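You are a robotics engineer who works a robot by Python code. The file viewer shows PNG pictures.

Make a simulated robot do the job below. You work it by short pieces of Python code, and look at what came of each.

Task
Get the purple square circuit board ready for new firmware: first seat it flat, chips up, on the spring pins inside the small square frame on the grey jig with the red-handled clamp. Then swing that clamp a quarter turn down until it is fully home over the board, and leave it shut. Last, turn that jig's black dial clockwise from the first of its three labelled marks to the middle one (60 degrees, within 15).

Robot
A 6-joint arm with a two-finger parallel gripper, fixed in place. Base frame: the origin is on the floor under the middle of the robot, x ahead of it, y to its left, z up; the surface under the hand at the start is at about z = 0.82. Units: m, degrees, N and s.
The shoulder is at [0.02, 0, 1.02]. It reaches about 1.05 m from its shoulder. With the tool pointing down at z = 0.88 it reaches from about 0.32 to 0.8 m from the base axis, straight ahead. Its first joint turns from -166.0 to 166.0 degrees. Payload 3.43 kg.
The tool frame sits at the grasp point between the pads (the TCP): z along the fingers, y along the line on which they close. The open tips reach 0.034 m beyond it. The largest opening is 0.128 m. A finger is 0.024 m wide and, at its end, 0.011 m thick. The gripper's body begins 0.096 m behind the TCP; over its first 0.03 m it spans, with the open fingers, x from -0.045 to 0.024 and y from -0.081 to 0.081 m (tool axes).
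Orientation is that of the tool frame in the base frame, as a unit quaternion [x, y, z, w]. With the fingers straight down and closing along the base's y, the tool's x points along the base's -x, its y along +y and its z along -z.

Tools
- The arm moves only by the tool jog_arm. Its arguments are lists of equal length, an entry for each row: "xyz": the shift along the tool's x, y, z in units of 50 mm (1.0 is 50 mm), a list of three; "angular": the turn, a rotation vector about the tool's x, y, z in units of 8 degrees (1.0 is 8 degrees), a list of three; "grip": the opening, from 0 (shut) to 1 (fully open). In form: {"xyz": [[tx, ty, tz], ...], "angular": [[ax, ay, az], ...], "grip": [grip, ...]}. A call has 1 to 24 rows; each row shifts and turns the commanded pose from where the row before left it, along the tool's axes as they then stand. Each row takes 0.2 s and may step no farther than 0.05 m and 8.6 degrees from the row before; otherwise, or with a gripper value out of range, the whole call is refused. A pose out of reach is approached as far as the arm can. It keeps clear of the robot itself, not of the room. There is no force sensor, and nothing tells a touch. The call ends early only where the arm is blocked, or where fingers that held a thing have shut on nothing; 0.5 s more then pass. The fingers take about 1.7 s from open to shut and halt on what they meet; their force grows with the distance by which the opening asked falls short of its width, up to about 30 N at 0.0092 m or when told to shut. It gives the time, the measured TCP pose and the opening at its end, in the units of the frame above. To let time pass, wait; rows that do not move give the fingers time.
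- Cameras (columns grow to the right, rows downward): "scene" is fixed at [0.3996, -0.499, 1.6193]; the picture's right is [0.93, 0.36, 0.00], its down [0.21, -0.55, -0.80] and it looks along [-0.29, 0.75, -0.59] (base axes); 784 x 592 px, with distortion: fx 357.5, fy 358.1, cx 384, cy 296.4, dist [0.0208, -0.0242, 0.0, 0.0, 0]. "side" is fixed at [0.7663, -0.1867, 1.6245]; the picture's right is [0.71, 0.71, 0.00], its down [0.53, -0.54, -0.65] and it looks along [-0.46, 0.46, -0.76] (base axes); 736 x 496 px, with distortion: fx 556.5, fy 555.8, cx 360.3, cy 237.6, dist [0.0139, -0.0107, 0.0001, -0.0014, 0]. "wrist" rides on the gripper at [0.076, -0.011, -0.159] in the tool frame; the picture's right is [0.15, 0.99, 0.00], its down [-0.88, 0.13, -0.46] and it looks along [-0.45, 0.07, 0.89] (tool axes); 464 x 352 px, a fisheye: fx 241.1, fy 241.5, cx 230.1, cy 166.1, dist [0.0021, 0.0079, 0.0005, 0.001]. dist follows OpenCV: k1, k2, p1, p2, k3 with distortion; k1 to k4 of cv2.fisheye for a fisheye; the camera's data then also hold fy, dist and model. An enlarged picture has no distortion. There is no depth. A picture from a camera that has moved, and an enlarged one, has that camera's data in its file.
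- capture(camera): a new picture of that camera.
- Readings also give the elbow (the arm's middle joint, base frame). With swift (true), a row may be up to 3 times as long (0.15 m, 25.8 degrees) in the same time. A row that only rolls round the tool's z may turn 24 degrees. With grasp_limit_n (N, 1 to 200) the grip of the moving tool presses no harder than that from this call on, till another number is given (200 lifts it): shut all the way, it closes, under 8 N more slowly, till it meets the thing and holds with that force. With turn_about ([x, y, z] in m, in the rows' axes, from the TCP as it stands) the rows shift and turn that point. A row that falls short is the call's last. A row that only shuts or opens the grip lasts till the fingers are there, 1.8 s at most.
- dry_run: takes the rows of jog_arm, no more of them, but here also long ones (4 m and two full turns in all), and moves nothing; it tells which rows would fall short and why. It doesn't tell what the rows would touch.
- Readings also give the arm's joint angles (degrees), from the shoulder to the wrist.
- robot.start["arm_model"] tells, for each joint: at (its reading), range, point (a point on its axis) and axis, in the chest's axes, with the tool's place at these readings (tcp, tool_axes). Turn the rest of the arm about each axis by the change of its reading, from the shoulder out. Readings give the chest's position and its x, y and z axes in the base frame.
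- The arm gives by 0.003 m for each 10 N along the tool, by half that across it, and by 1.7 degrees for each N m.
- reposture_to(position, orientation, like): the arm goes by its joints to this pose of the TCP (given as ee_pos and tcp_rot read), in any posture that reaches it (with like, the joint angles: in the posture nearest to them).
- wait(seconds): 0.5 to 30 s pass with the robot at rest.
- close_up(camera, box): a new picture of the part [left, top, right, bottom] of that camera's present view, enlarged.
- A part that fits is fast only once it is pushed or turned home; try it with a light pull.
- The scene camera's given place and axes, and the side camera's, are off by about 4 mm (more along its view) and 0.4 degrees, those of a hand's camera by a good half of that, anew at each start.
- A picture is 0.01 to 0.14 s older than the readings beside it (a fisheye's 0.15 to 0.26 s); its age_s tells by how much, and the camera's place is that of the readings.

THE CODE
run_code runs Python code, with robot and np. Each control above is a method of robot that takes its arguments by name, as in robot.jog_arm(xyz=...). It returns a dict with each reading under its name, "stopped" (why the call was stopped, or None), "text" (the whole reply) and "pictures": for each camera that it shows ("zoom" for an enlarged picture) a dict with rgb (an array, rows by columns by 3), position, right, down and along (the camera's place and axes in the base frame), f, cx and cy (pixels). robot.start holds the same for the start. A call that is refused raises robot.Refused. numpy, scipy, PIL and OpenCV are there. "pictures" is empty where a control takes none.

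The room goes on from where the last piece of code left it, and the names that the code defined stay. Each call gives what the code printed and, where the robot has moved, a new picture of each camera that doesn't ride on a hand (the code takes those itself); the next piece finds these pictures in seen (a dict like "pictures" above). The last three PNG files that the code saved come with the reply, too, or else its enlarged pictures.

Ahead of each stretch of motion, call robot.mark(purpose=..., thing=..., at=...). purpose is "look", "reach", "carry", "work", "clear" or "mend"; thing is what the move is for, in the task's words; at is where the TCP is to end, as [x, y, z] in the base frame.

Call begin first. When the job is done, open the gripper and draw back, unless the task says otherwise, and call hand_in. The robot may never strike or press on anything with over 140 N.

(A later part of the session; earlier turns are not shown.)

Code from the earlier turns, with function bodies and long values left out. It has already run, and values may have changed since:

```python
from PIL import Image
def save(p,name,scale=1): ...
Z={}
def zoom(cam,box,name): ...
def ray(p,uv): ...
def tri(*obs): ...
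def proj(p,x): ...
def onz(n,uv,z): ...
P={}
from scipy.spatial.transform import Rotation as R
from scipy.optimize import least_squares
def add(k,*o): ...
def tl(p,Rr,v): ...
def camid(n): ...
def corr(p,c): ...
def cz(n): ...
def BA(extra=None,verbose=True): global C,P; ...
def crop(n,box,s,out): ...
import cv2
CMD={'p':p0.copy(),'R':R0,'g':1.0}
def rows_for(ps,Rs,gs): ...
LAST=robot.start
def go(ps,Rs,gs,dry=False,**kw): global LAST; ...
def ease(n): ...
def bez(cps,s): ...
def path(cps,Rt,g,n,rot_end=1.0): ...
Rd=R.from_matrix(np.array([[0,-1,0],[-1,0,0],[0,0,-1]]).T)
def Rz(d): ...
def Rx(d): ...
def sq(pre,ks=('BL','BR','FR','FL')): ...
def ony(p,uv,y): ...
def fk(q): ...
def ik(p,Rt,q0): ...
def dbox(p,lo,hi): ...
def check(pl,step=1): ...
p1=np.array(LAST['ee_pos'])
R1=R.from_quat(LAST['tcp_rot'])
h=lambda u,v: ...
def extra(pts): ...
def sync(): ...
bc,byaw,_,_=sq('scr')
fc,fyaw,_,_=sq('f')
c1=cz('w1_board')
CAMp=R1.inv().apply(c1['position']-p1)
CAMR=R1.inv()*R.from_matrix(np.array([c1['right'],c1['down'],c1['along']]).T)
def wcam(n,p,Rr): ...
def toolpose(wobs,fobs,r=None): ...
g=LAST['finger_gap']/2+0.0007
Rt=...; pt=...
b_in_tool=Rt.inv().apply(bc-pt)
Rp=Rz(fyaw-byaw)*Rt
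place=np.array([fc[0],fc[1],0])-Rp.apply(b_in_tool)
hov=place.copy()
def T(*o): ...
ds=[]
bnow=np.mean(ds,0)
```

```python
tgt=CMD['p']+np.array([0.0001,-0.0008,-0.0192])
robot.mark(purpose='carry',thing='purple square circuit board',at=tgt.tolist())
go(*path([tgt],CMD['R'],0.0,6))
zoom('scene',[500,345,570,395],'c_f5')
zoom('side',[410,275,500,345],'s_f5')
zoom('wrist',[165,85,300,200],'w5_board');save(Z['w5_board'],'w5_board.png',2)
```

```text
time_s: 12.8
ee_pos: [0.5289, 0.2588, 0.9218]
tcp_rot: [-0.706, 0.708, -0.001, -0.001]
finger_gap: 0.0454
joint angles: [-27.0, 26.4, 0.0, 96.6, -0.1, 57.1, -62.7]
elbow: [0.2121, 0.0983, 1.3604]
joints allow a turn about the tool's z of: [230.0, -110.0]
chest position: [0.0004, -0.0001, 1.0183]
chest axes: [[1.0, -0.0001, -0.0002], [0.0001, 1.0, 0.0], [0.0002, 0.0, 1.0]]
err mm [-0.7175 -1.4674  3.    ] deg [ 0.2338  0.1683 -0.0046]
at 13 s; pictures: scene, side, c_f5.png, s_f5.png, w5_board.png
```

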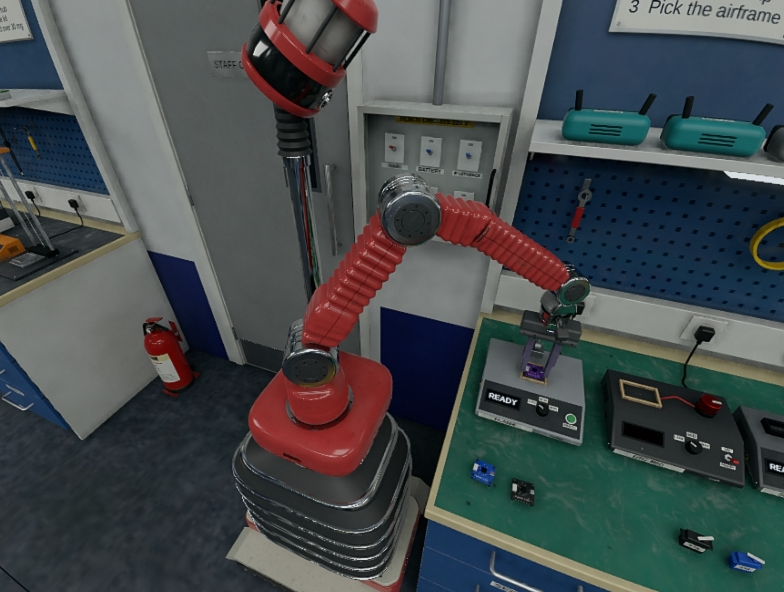

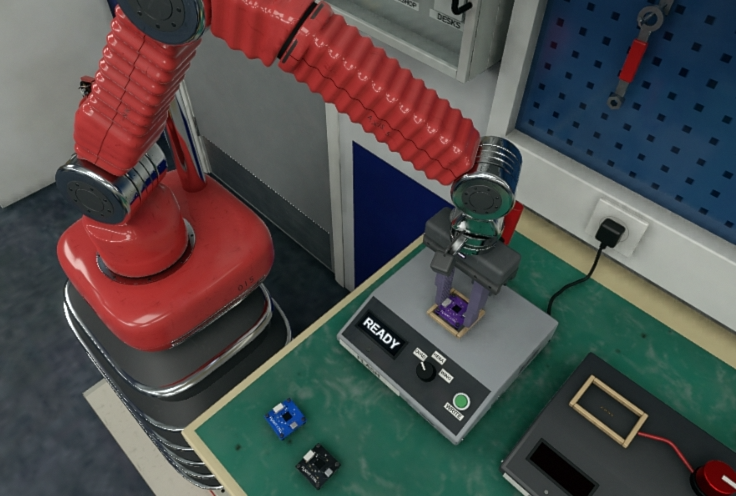

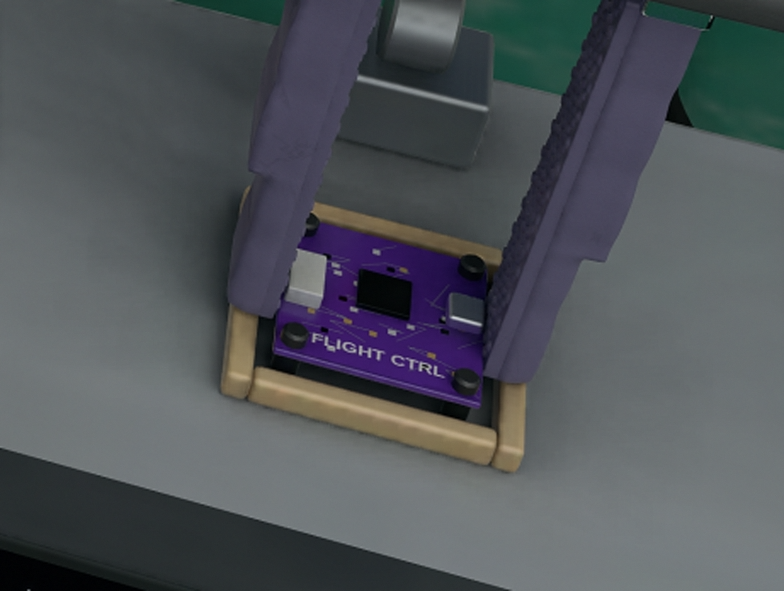

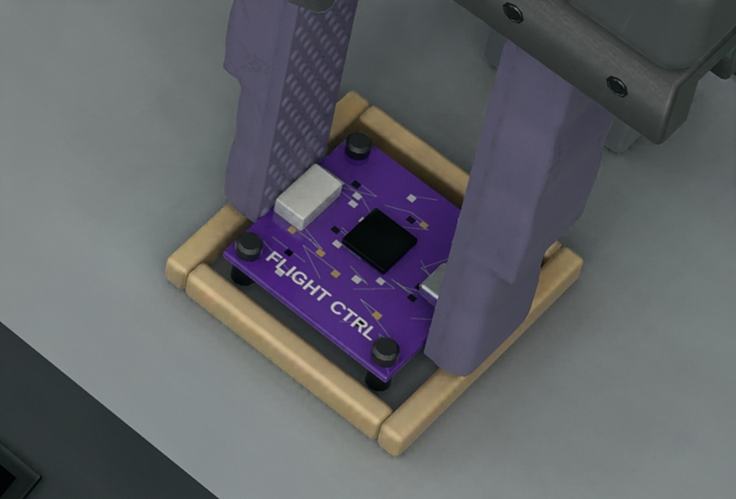

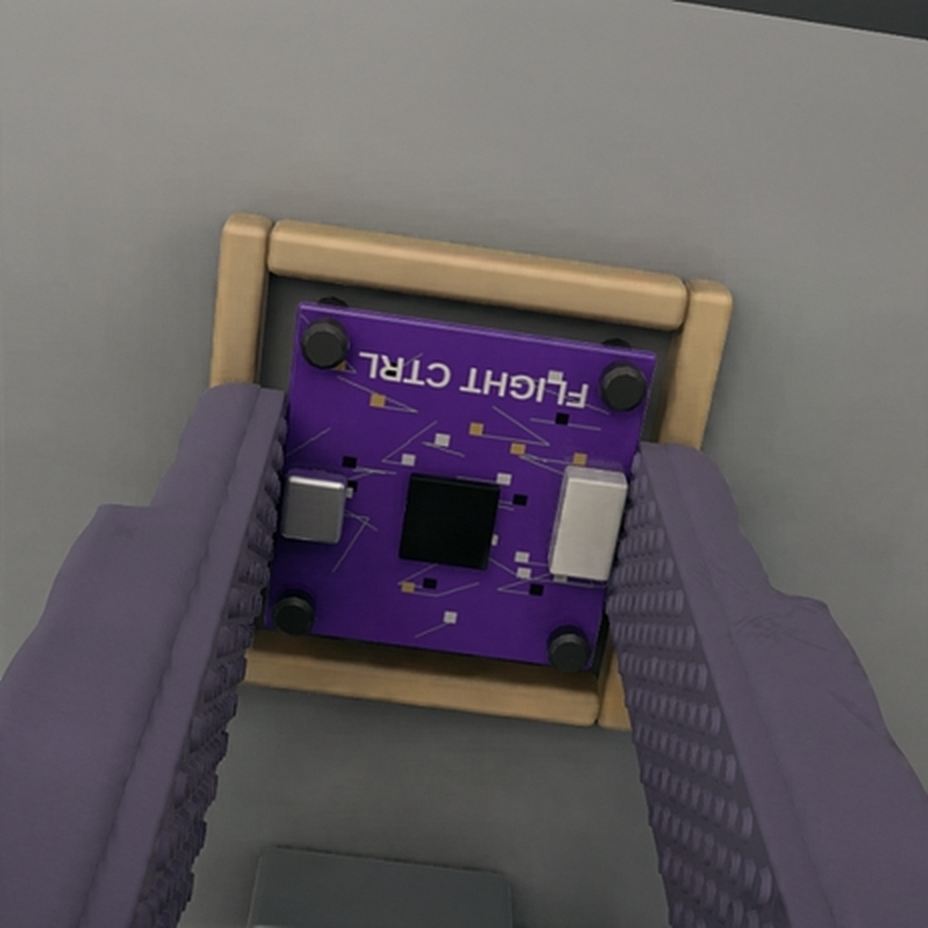

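```python
ds=[]
for k,a,b in [('scrFL',(248,243),(294,333)),('scrFR',(385,349),(466,378)),('sm1',(411.5,198.5),(376,252)),('sm2',(377,315.5),(431.5,355.5)),('sm3',(292,230),(311.5,310.5))]:
    x,e=T(('s_f5',a),('c_f5',b));ds.append(x-Rz(fyaw-byaw).apply(P[k]-bc))
print(np.mean(ds,0))
def onx(p,uv,x):
    o,d=ray(p,uv);return o+d*(x-o[0])/d[0]
# hub's end faces
for xx in (0.5377,0.5387): print('hub R',onx(cz('s_clamp'),(338,367),xx))
for xx in (0.5217,0.5207): print('hub L',onx(cz('w0_frame'),(353,248),xx))
print('shaft',onx(cz('s_clamp'),(331,330),0.5297),onx(cz('s_clamp'),(366,240),0.5297),onx(cz('s_clamp'),(441,48),0.5297))
def overlay(n,H,ang,out,s=2):
    im=cv2.resize(Z[n]['rgb'].astype(np.uint8),None,fx=s,fy=s,interpolation=cv2.INTER_CUBIC);c=cz(n)
    def poly(pts,col): cv2.polylines(im,[np.array([(proj(c,x)+0.5)*s-0.5 for x in pts]).round().astype(np.int32)],False,col,1,cv2.LINE_AA)
    t=np.linspace(0,2*np.pi,40);S=Rx(ang)
    for dx in(-0.008,0.008): poly([H+[dx,0.011*np.cos(a),0.011*np.sin(a)] for a in t],(0,255,255))
    for l in(0.075,0.140): poly([H+S.apply([0.011*np.cos(a),0.011*np.sin(a),l]) for a in t],(255,255,0))
    poly([H+S.apply([0.007*np.cos(a),-0.022,0.08+0.007*np.sin(a)]) for a in t],(255,0,255))
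    poly([H,H+S.apply([0,0,0.14])],(0,255,0))
    Image.fromarray(im).save(out)
H=np.array([0.5297,0.3398,0.9110])
overlay('s_clamp',H,-10,'a.png');overlay('c_clamp',H,-10,'b.png');overlay('w0_frame',H,-10,'c.png')
```

```text
[0.5291 0.258  0.8932]
hub R [0.5377 0.3401 0.9108]
hub R [0.5387 0.3378 0.9139]
hub L [0.5217 0.3393 0.9111]
hub L [0.5207 0.3393 0.9127]
shaft [0.5297 0.3437 0.9216] [0.5297 0.3505 0.9655] [0.5297 0.3638 1.0496]
at 13 s; pictures: a.png, b.png, c.png
```

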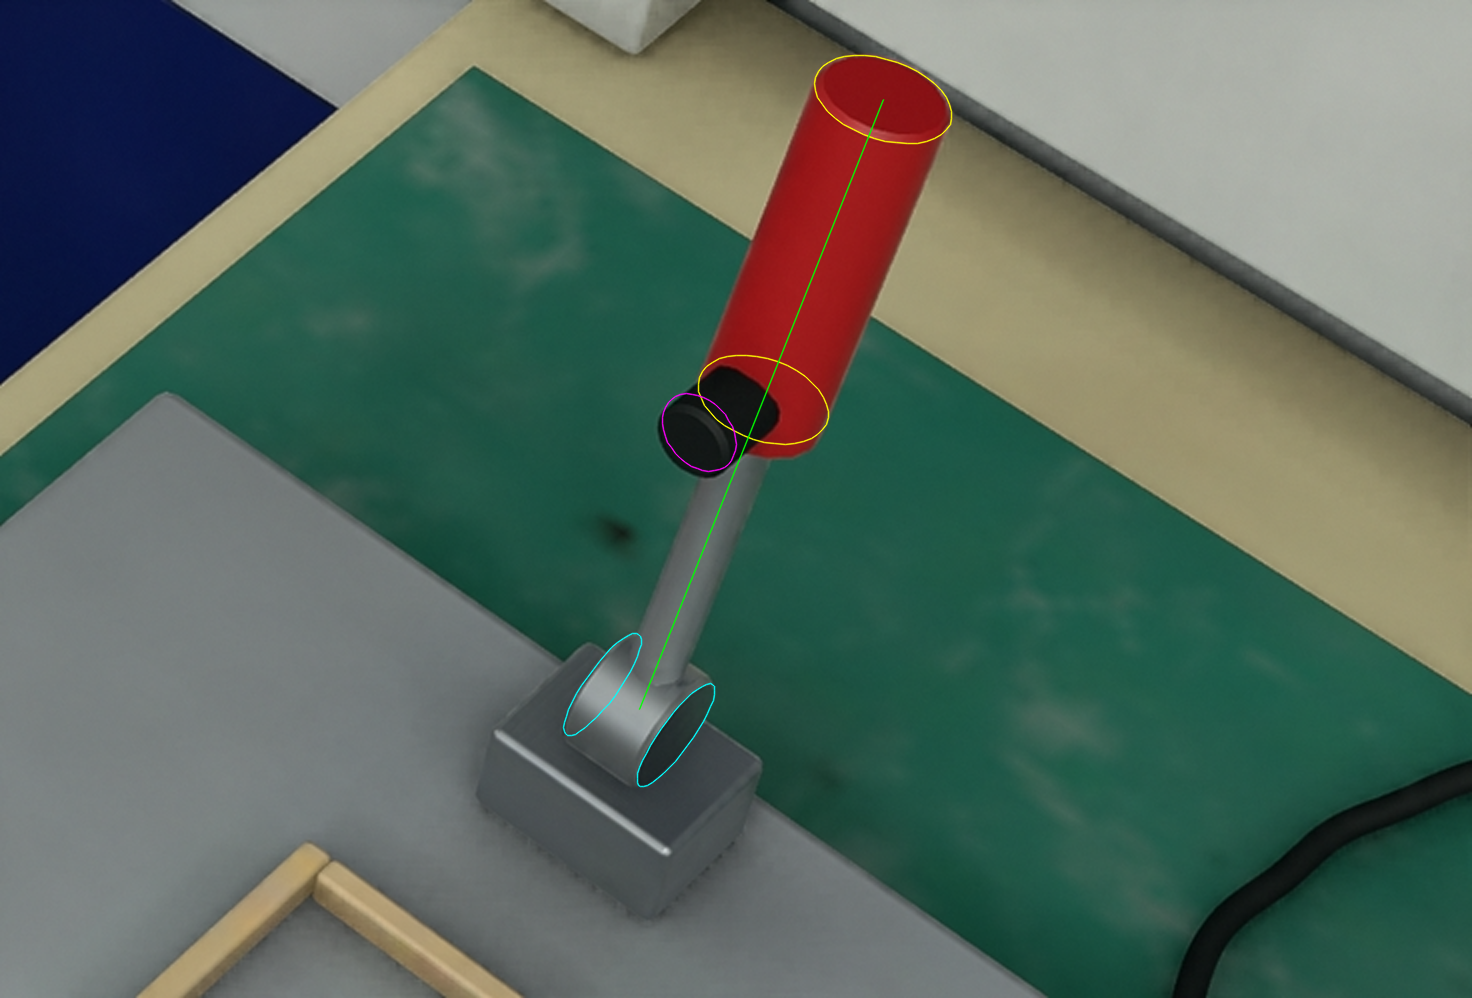

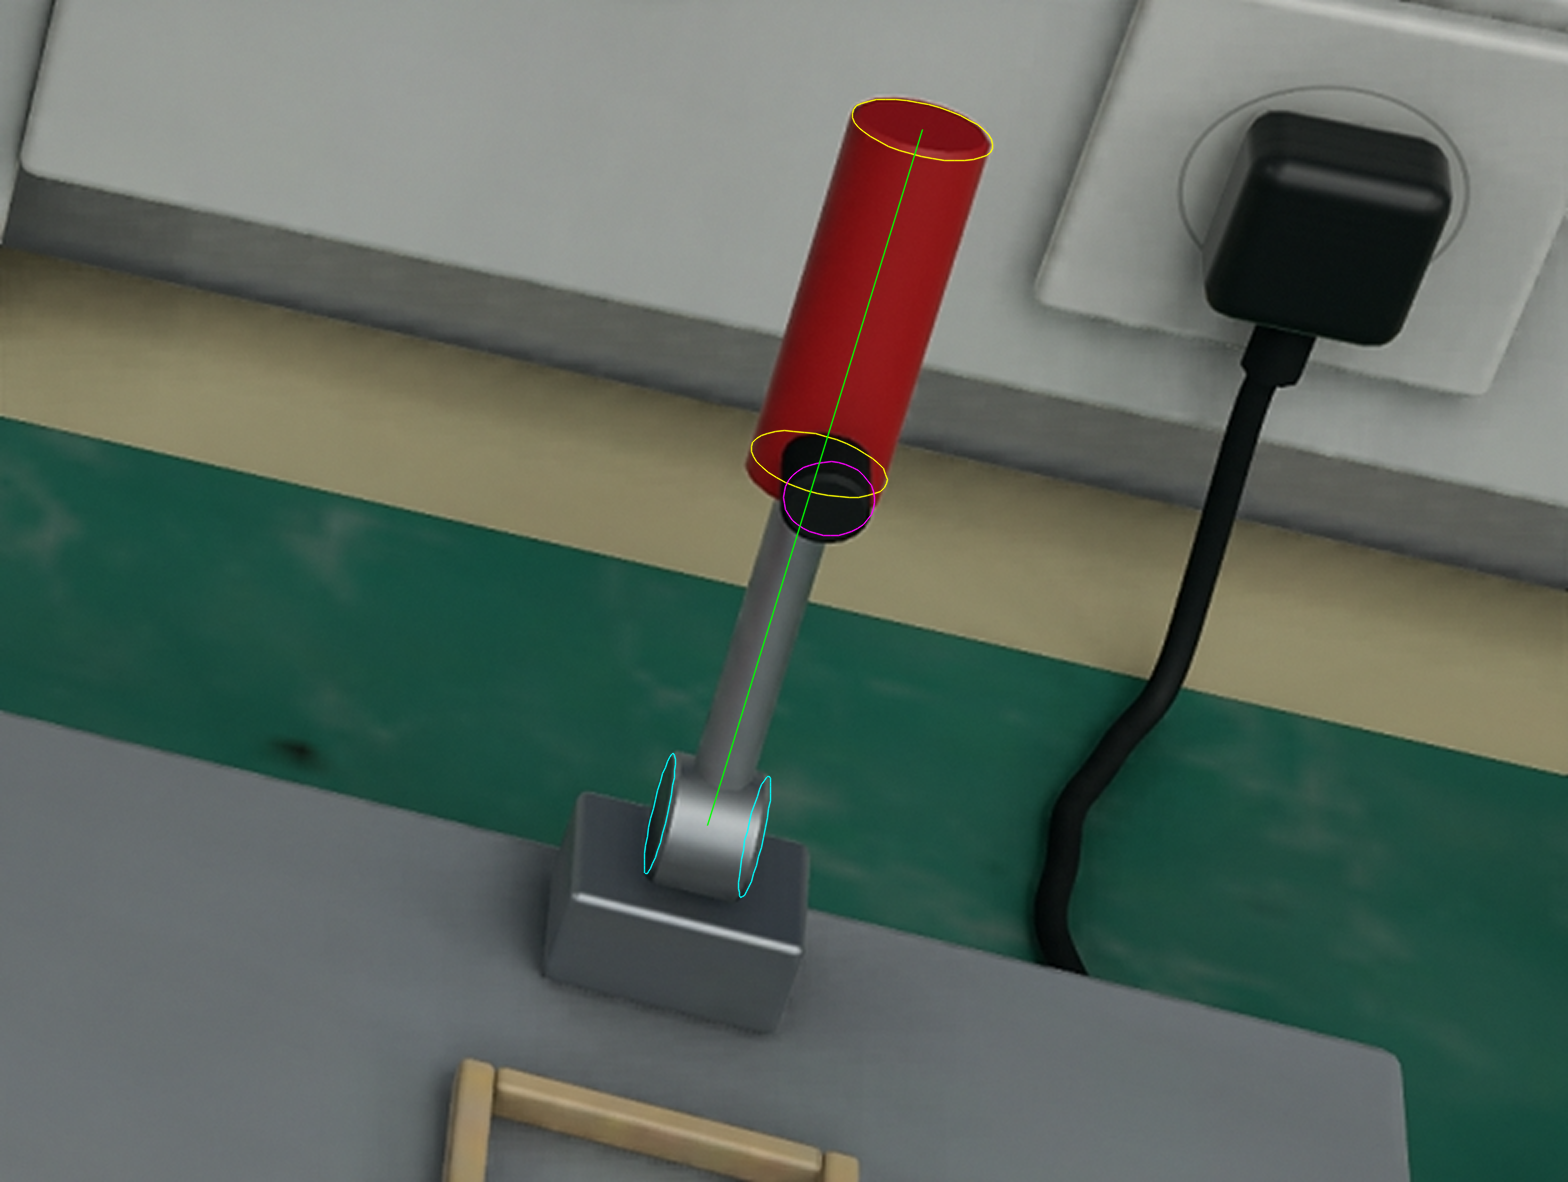

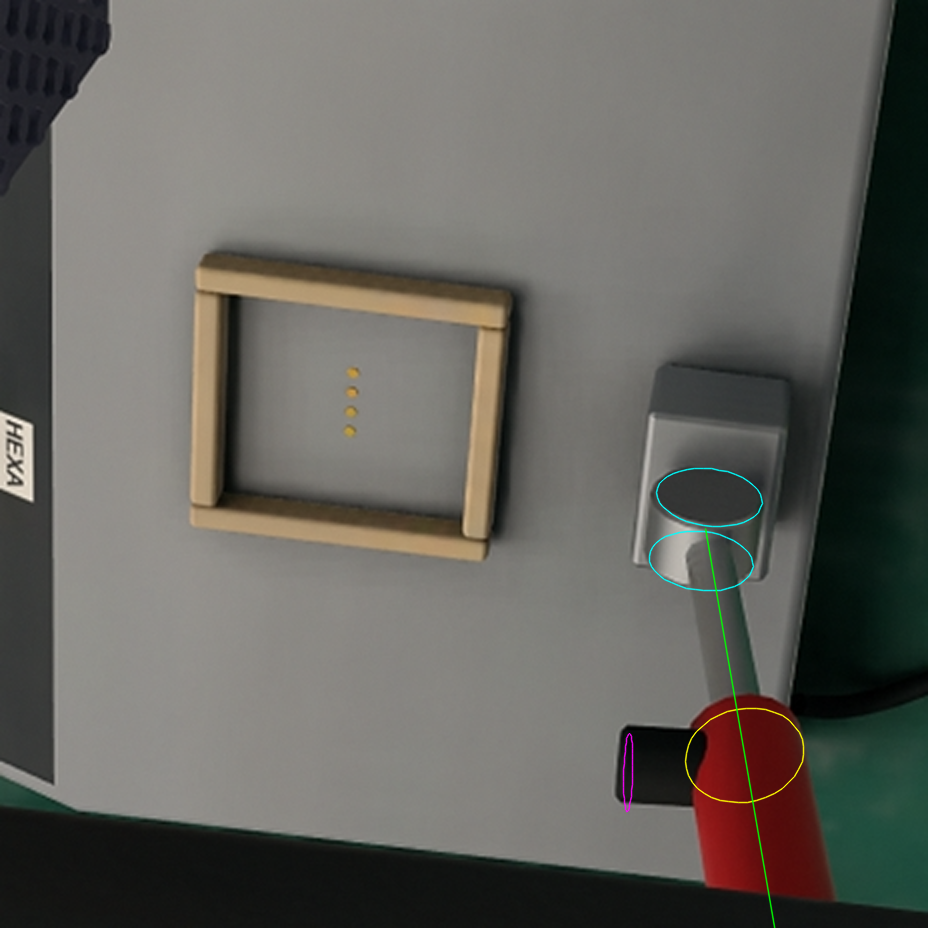

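```python
tgt=CMD['p']+np.array([0.0003,0.0008,0.0012])
robot.mark(purpose='clear',thing='purple square circuit board',at=tgt.tolist())
go([tgt,tgt,tgt],[CMD['R']]*3,[0.0,0.0,0.44])
zoom('scene',[500,345,570,395],'c_f6')
zoom('side',[410,275,500,345],'s_f6')
zoom('wrist',[165,85,300,200],'w6_board');save(Z['w6_board'],'w6_board.png',2)
def clamp_pose(a,phi,l=0.125):
    Rr=Rx(phi)*Rd
    return H+Rx(a).apply([0,0,l])-Rr.apply([0,0,0.020]),Rr
hp,hR=clamp_pose(-10,0)
pl=path([np.array([0.5297,0.258,1.03]),np.array([0.5297,0.30,1.056]),hp],hR,0.33,11)
check(pl)
```

```text
time_s: 14.0
ee_pos: [0.5298, 0.2613, 0.9218]
tcp_rot: [-0.706, 0.708, -0.001, -0.001]
finger_gap: 0.0561
joint angles: [-27.2, 26.5, 0.0, 96.4, -0.1, 57.2, -62.6]
elbow: [0.2121, 0.0983, 1.3604]
joints allow a turn about the tool's z of: [230.0, -110.0]
chest position: [0.0005, -0.0001, 1.0183]
chest axes: [[1.0, -0.0001, -0.0003], [0.0001, 1.0, 0.0], [0.0003, 0.0, 1.0]]
err mm [-0.1175  0.2326  1.8   ] deg [ 0.2338  0.1683 -0.0046]
0 [0.5299 0.2609 0.9275] [-27.  26.  -0.  96.  -0.  58. -63.] shelf 0.19
1 [0.5299 0.2613 0.9469] [-27.  25.   0.  95.  -0.  60. -63.] shelf 0.182
2 [0.5298 0.2637 0.9722] [-27.  24.   0.  93.  -0.  63. -62.] shelf 0.17
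3 [0.5298 0.2698 0.9979] [-28.  23.  -0.  90.  -0.  67. -62.] shelf 0.153
4 [0.5297 0.2803 1.0201] [-29.  23.   0.  87.  -0.  70. -61.] shelf 0.134
5 [0.5297 0.2948 1.0364] [-30.  23.   0.  84.  -0.  72. -60.] shelf 0.117
6 [0.5297 0.312  1.0467] [-31.  24.   0.  81.   0.  74. -59.] shelf 0.105
7 [0.5297 0.3299 1.052 ] [-33.  26.   0.  79.   0.  76. -57.] shelf 0.097
8 [0.5297 0.3459 1.0539] [-34.  27.  -0.  76.   0.  77. -56.] shelf 0.093
9 [0.5297 0.3572 1.0542] [-35.  28.   0.  75.   0.  77. -55.] shelf 0.092
10 [0.5297 0.3615 1.0541] [-35.  28.   0.  74.   0.  78. -55.] shelf 0.092
at 14 s; pictures: scene, side, c_f6.png, s_f6.png, w6_board.png
```

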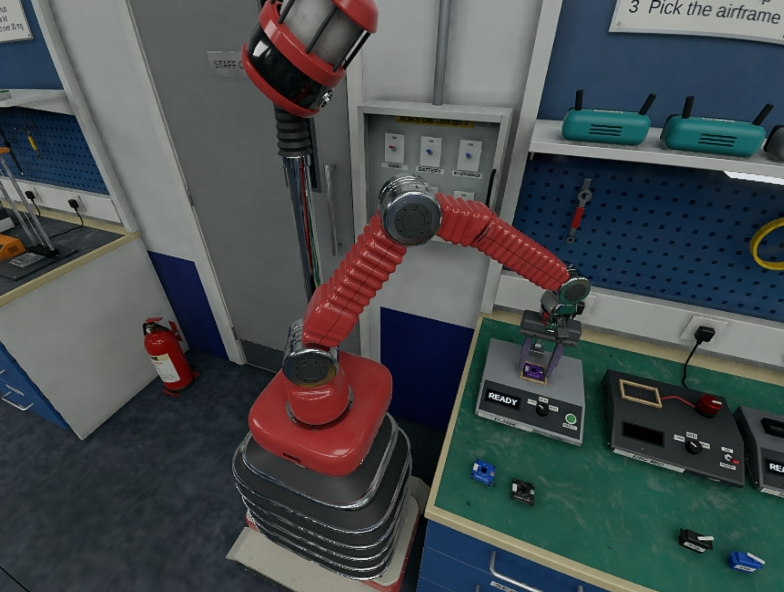

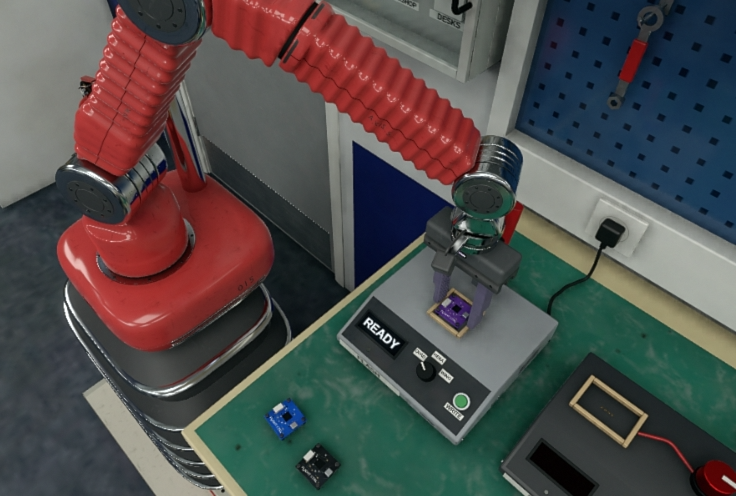

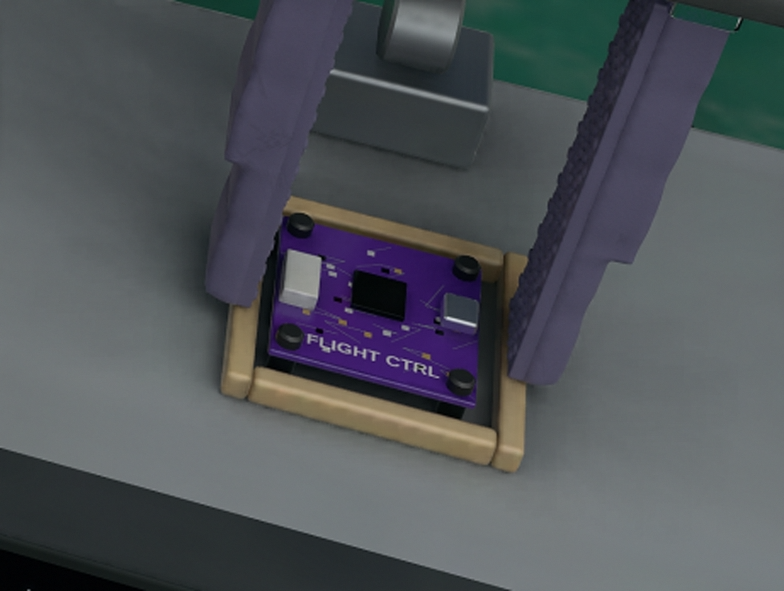

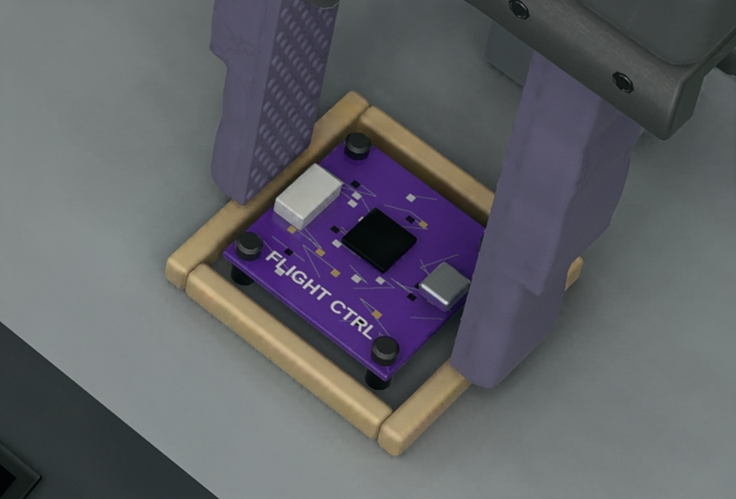

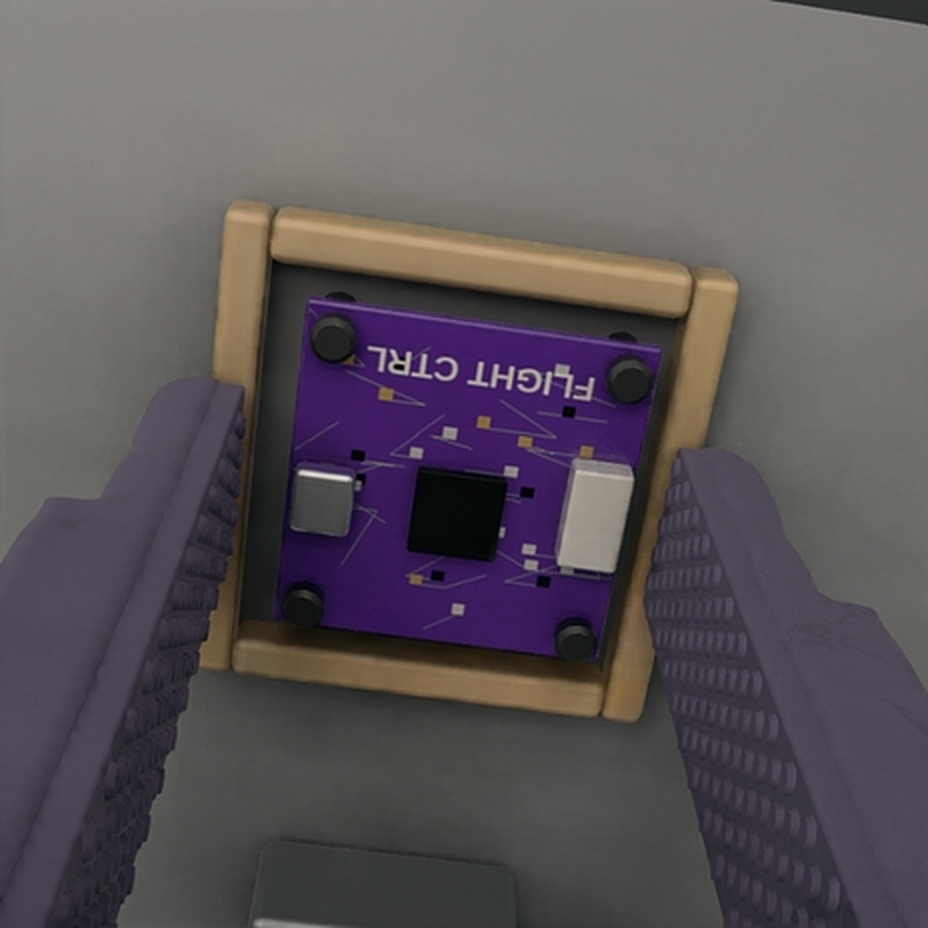

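```python
zs=[]
for k,a,b in [('scrFL',(248,242),(289,334)),('scrFR',(385,348),(461,379)),('scrBL',(358,143),(301,222))]:
    x,e=T(('s_f6',a),('c_f6',b));print(k,x);zs.append(x[2])
assert np.ptp(zs)<0.001 and max(zs)<0.892
robot.mark(purpose='reach',thing='red-handled clamp',at=hp.tolist())
ps,Rs,gs=pl;gs=[0.44]*3+list(np.linspace(0.44,0.31,len(ps)-3))
go(ps,Rs,gs)
zoom('scene',[505,270,590,368],'c_h7')
zoom('side',[440,160,580,305],'s_h7')
zoom('wrist',[165,85,300,200],'w7');save(Z['w7'],'w7.png',2)
```

```text
scrFL [0.509  0.2402 0.8913]
scrFR [0.5473 0.2402 0.8914]
scrBL [0.5094 0.2781 0.8915]
time_s: 16.5
ee_pos: [0.5294, 0.362, 1.0547]
tcp_rot: [-0.707, 0.707, 0.001, 0.0]
finger_gap: 0.0393
joint angles: [-35.3, 28.2, 0.0, 74.0, 0.1, 77.7, -54.7]
elbow: [0.2012, 0.1295, 1.3522]
joints allow a turn about the tool's z of: [220.0, -110.0]
chest position: [0.0006, -0.0, 1.0183]
chest axes: [[1.0, 0.0, -0.0004], [0.0, 1.0, -0.0001], [0.0004, 0.0001, 1.0]]
err mm [-0.3    0.494  0.599] deg [ 0.081  0.081 -0.   ]
at 17 s; pictures: scene, side, c_h7.png, s_h7.png, w7.png
```

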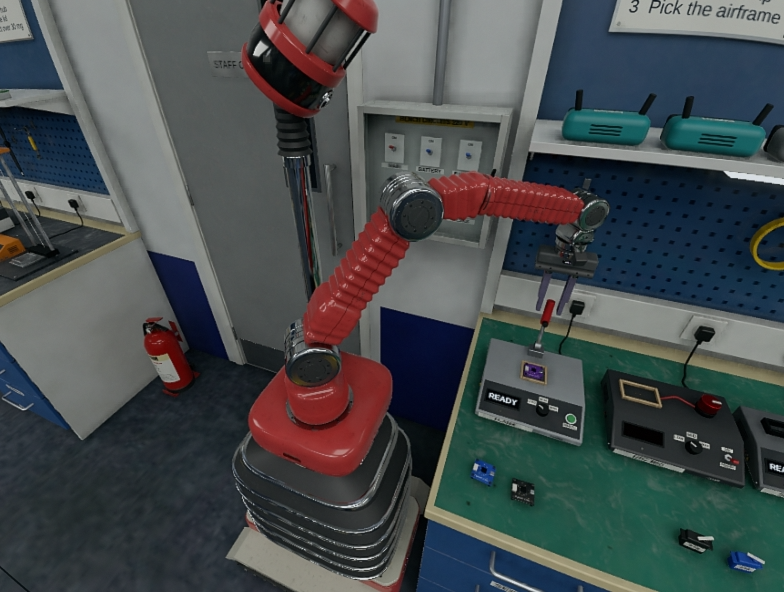

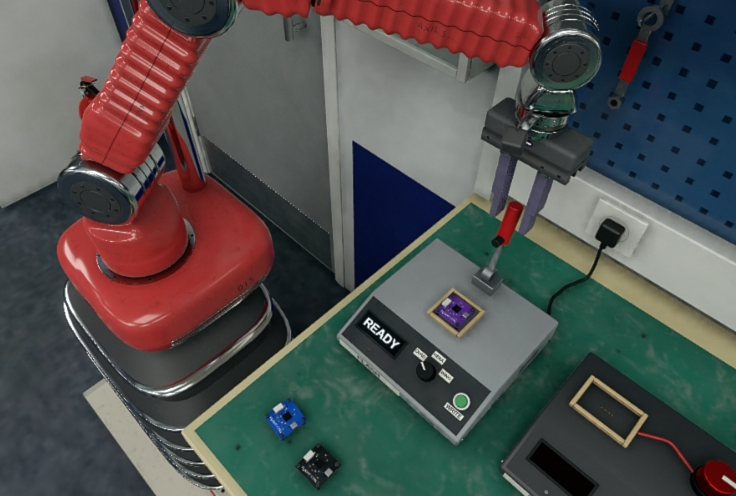

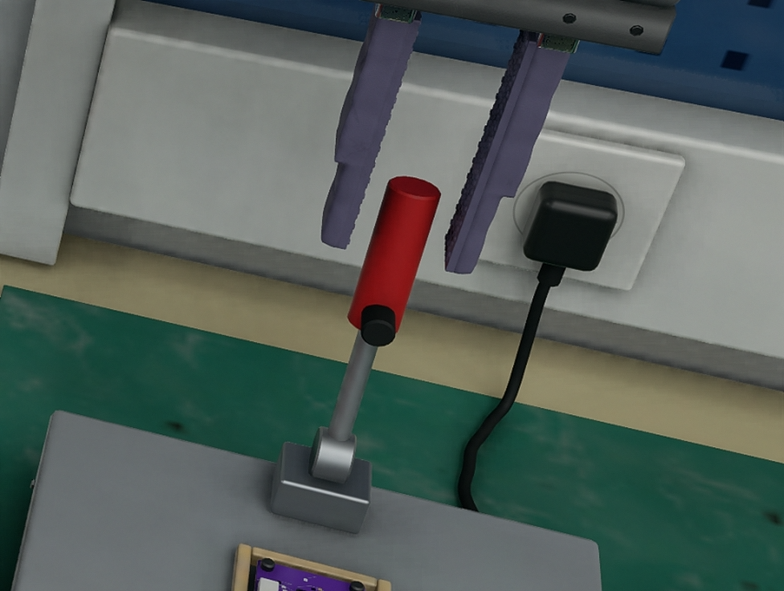

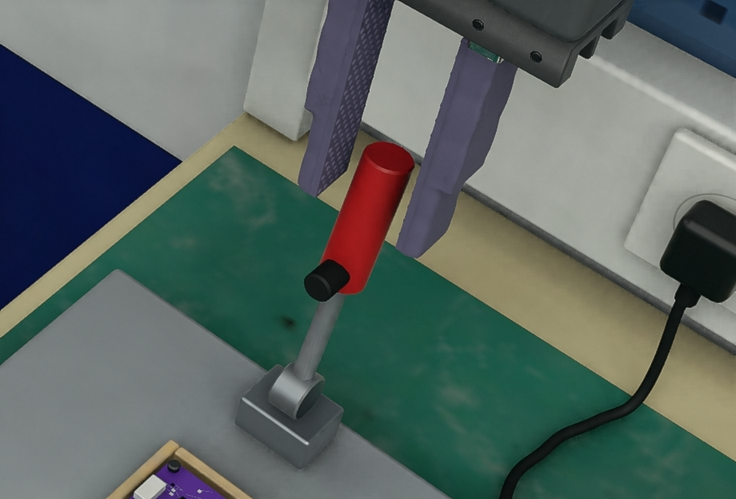

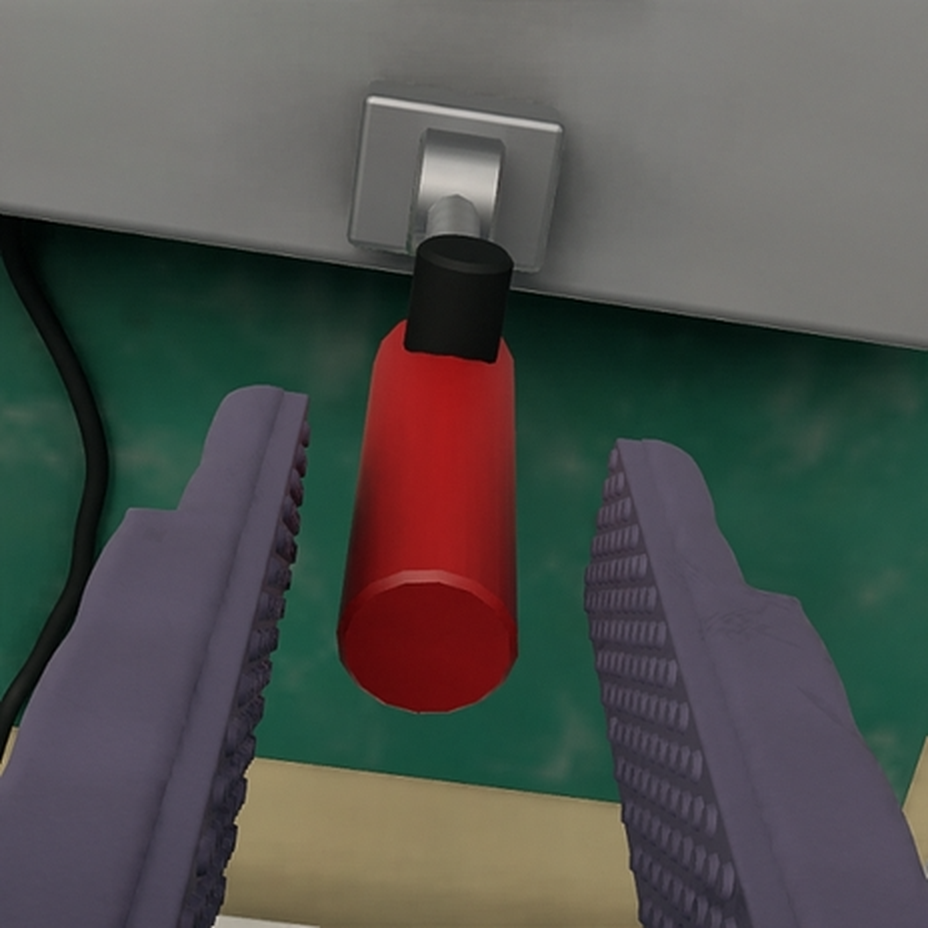

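```python
ep,eR=clamp_pose(90,23)
robot.mark(purpose='work',thing='red-handled clamp',at=ep.tolist())
ps=[CMD['p']];Rs=[CMD['R']]
for u in ease(16):
    a=-10+88*u;p,S=clamp_pose(a,23*(a+10)/100);ps.append(p);Rs.append(S)
go(ps,Rs,[0.0]*len(ps),grasp_limit_n=12)
zoom('scene',[490,325,580,405],'c_h8')
zoom('side',[390,255,520,365],'s_h8')
zoom('wrist',[165,85,300,220],'w8');save(Z['w8'],'w8.png',2)
overlay('c_h8',H,78,'c_h8.png',1);overlay('s_h8',H,78,'s_h8.png',2)
```

```text
time_s: 21.6
ee_pos: [0.5302, 0.2093, 0.957]
tcp_rot: [0.697, -0.694, -0.127, -0.128]
finger_gap: 0.0218
joint angles: [-13.2, 19.0, 0.0, 104.9, 25.4, 54.0, -91.7]
elbow: [0.1819, 0.0376, 1.3844]
joints allow a turn about the tool's z of: [260.0, -80.0]
chest position: [0.0005, -0.0001, 1.0183]
chest axes: [[1.0, 0.0, -0.0003], [0.0, 1.0, 0.0], [0.0003, 0.0, 1.0]]
err mm [ 0.5    -1.3125  1.246 ] deg [ 0.5364 -0.1225  0.2251]
at 22 s; pictures: scene, side, w8.png, c_h8.png, s_h8.png
```

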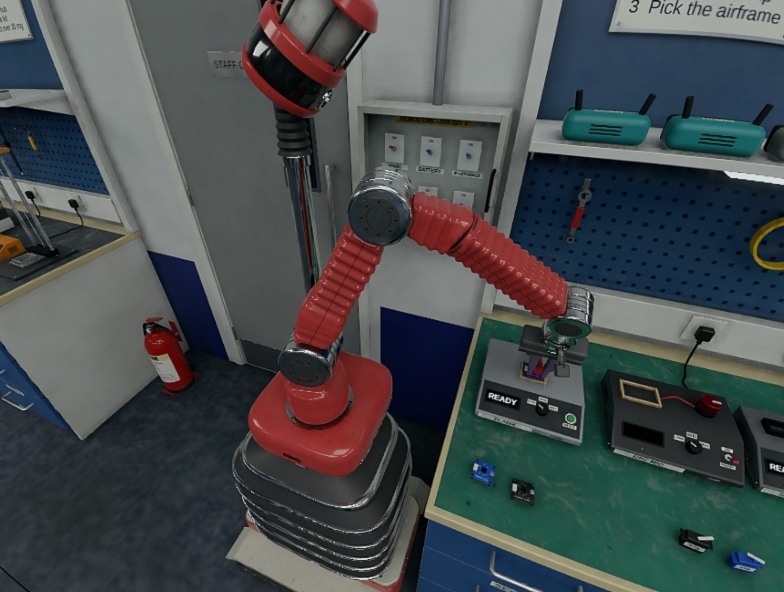

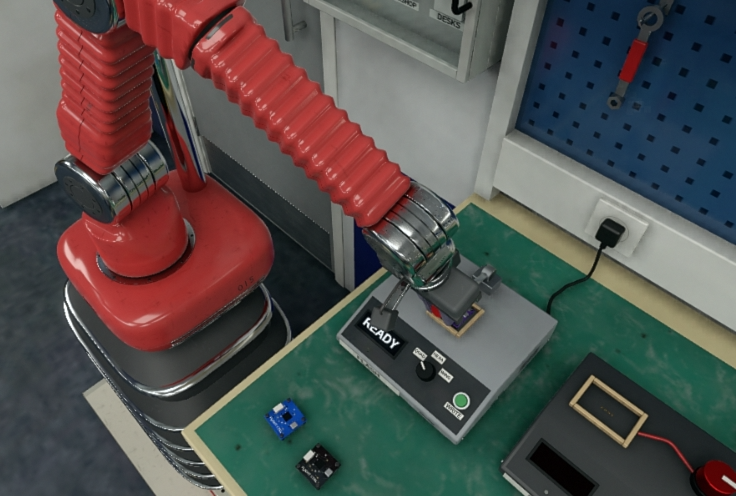

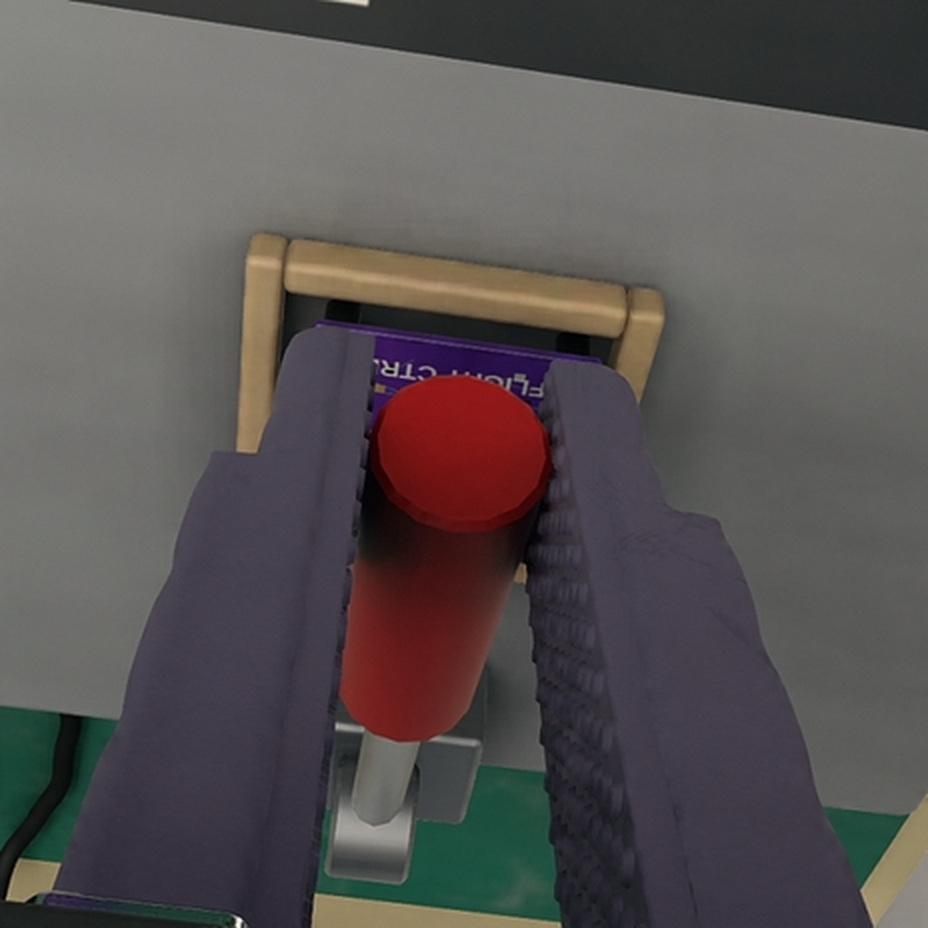

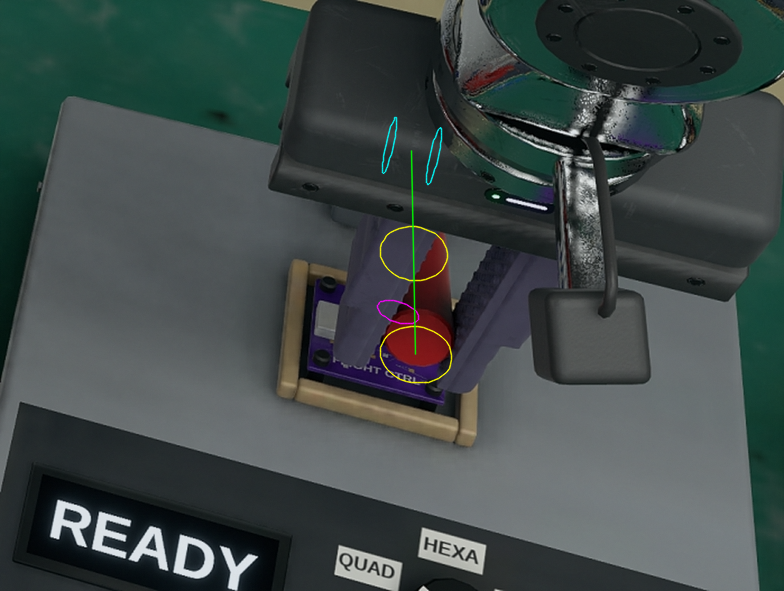

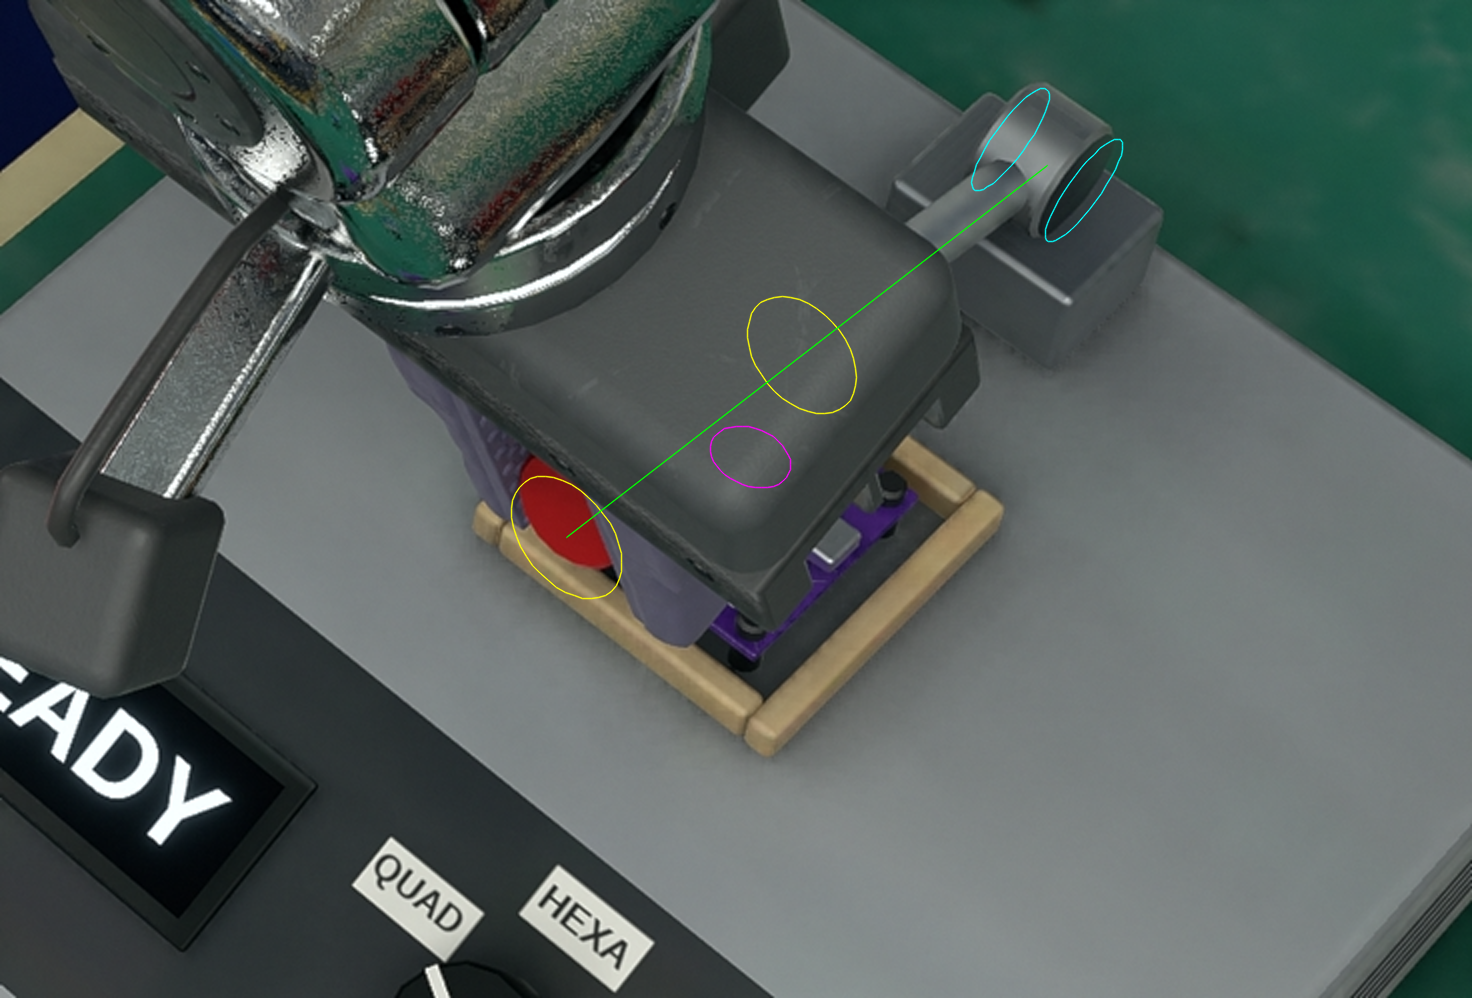

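```python
def lever(x): v=x-H;return np.degrees(np.arctan2(-v[1],v[2])),np.linalg.norm(v[1:])
x,e=T(('c_h8',(418,339.5)),('s_h8',h(576,508)),('w8',h(461,449)));print(x,e,lever(x))
x,e=T(('c_h8',(418,339.5)),('s_h8',h(576,508)));print(x,e,lever(x))
print('hub',onx(cz('s_h8'),h(1075,185),0.5377),T(('s_h8',h(1042,161)),('w8',h(372,820))))
overlay('w8',H,75,'w8.png')
```

```text
[0.5297 0.2052 0.9455] 0.001014057573496655 (np.float64(75.62555464379177), np.float64(0.13895999895871797))
[0.5292 0.2052 0.945 ] 0.00021720095571662378 (np.float64(75.81604757391008), np.float64(0.13880137565982228))
hub [0.5377 0.3356 0.9165] (array([0.5298, 0.3382, 0.9127]), np.float64(0.0006582428985583164))
at 22 s; pictures: w8.png
```

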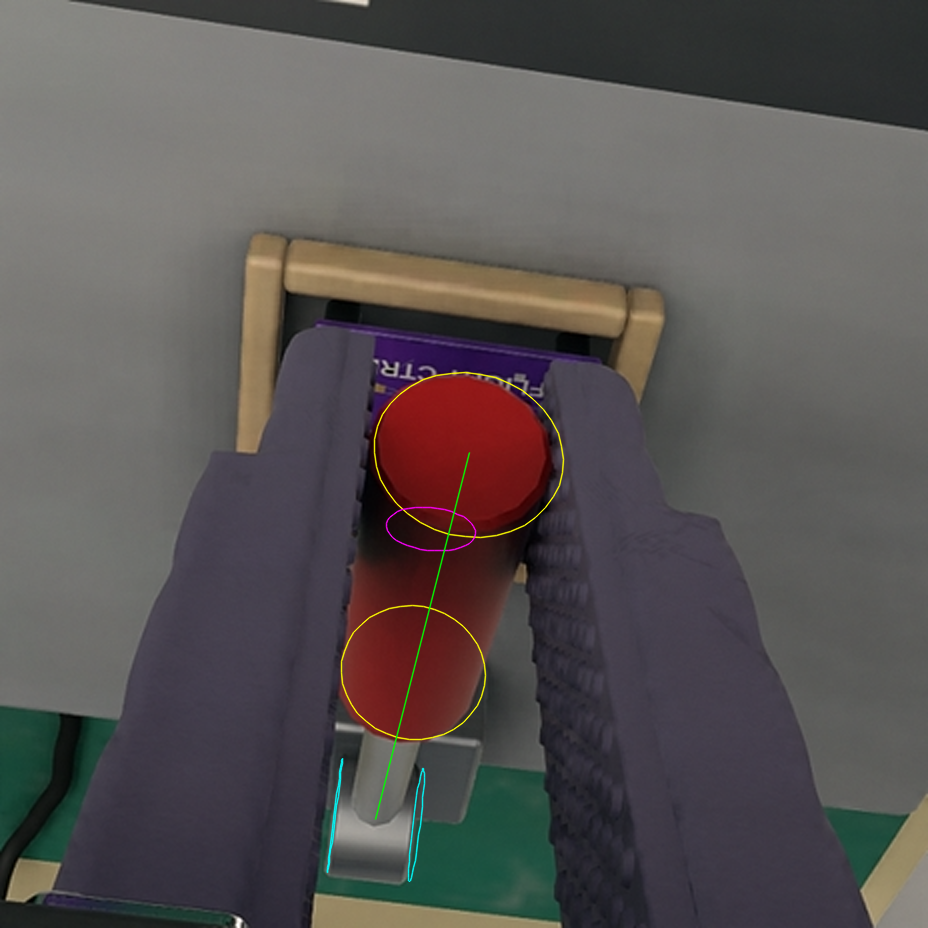

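```python
ps=[];Rs=[]
for u in ease(7):
    a=78+15.5*u;p,S=clamp_pose(a,20.24+(a-78)*0.8);ps.append(p);Rs.append(S)
robot.mark(purpose='work',thing='red-handled clamp',at=ps[-1].tolist())
go(ps,Rs,[0.0]*len(ps),grasp_limit_n=25)
zoom('scene',[490,335,580,415],'c_h9')
zoom('side',[390,255,520,365],'s_h9')
zoom('wrist',[165,85,300,220],'w9')
overlay('w9',H,90,'w9.png');overlay('c_h9',H,90,'c_h9.png',1);overlay('s_h9',H,90,'s_h9.png',2)
```

```text
time_s: 23.5
ee_pos: [0.5292, 0.2021, 0.9304]
tcp_rot: [0.678, -0.675, -0.206, -0.205]
finger_gap: 0.0218
joint angles: [-7.1, 21.9, 0.0, 109.1, 43.3, 53.5, -111.1]
elbow: [0.2038, 0.0242, 1.3758]
joints allow a turn about the tool's z of: [280.0, -60.0]
chest position: [0.0001, -0.0011, 1.0187]
chest axes: [[1.0, 0.0, 0.0004], [0.0, 1.0, 0.0001], [-0.0004, -0.0001, 1.0]]
err mm [-0.5    -2.146  10.1895] deg [1.1544 0.0095 0.2561]
at 23 s; pictures: scene, side, w9.png, c_h9.png, s_h9.png
```

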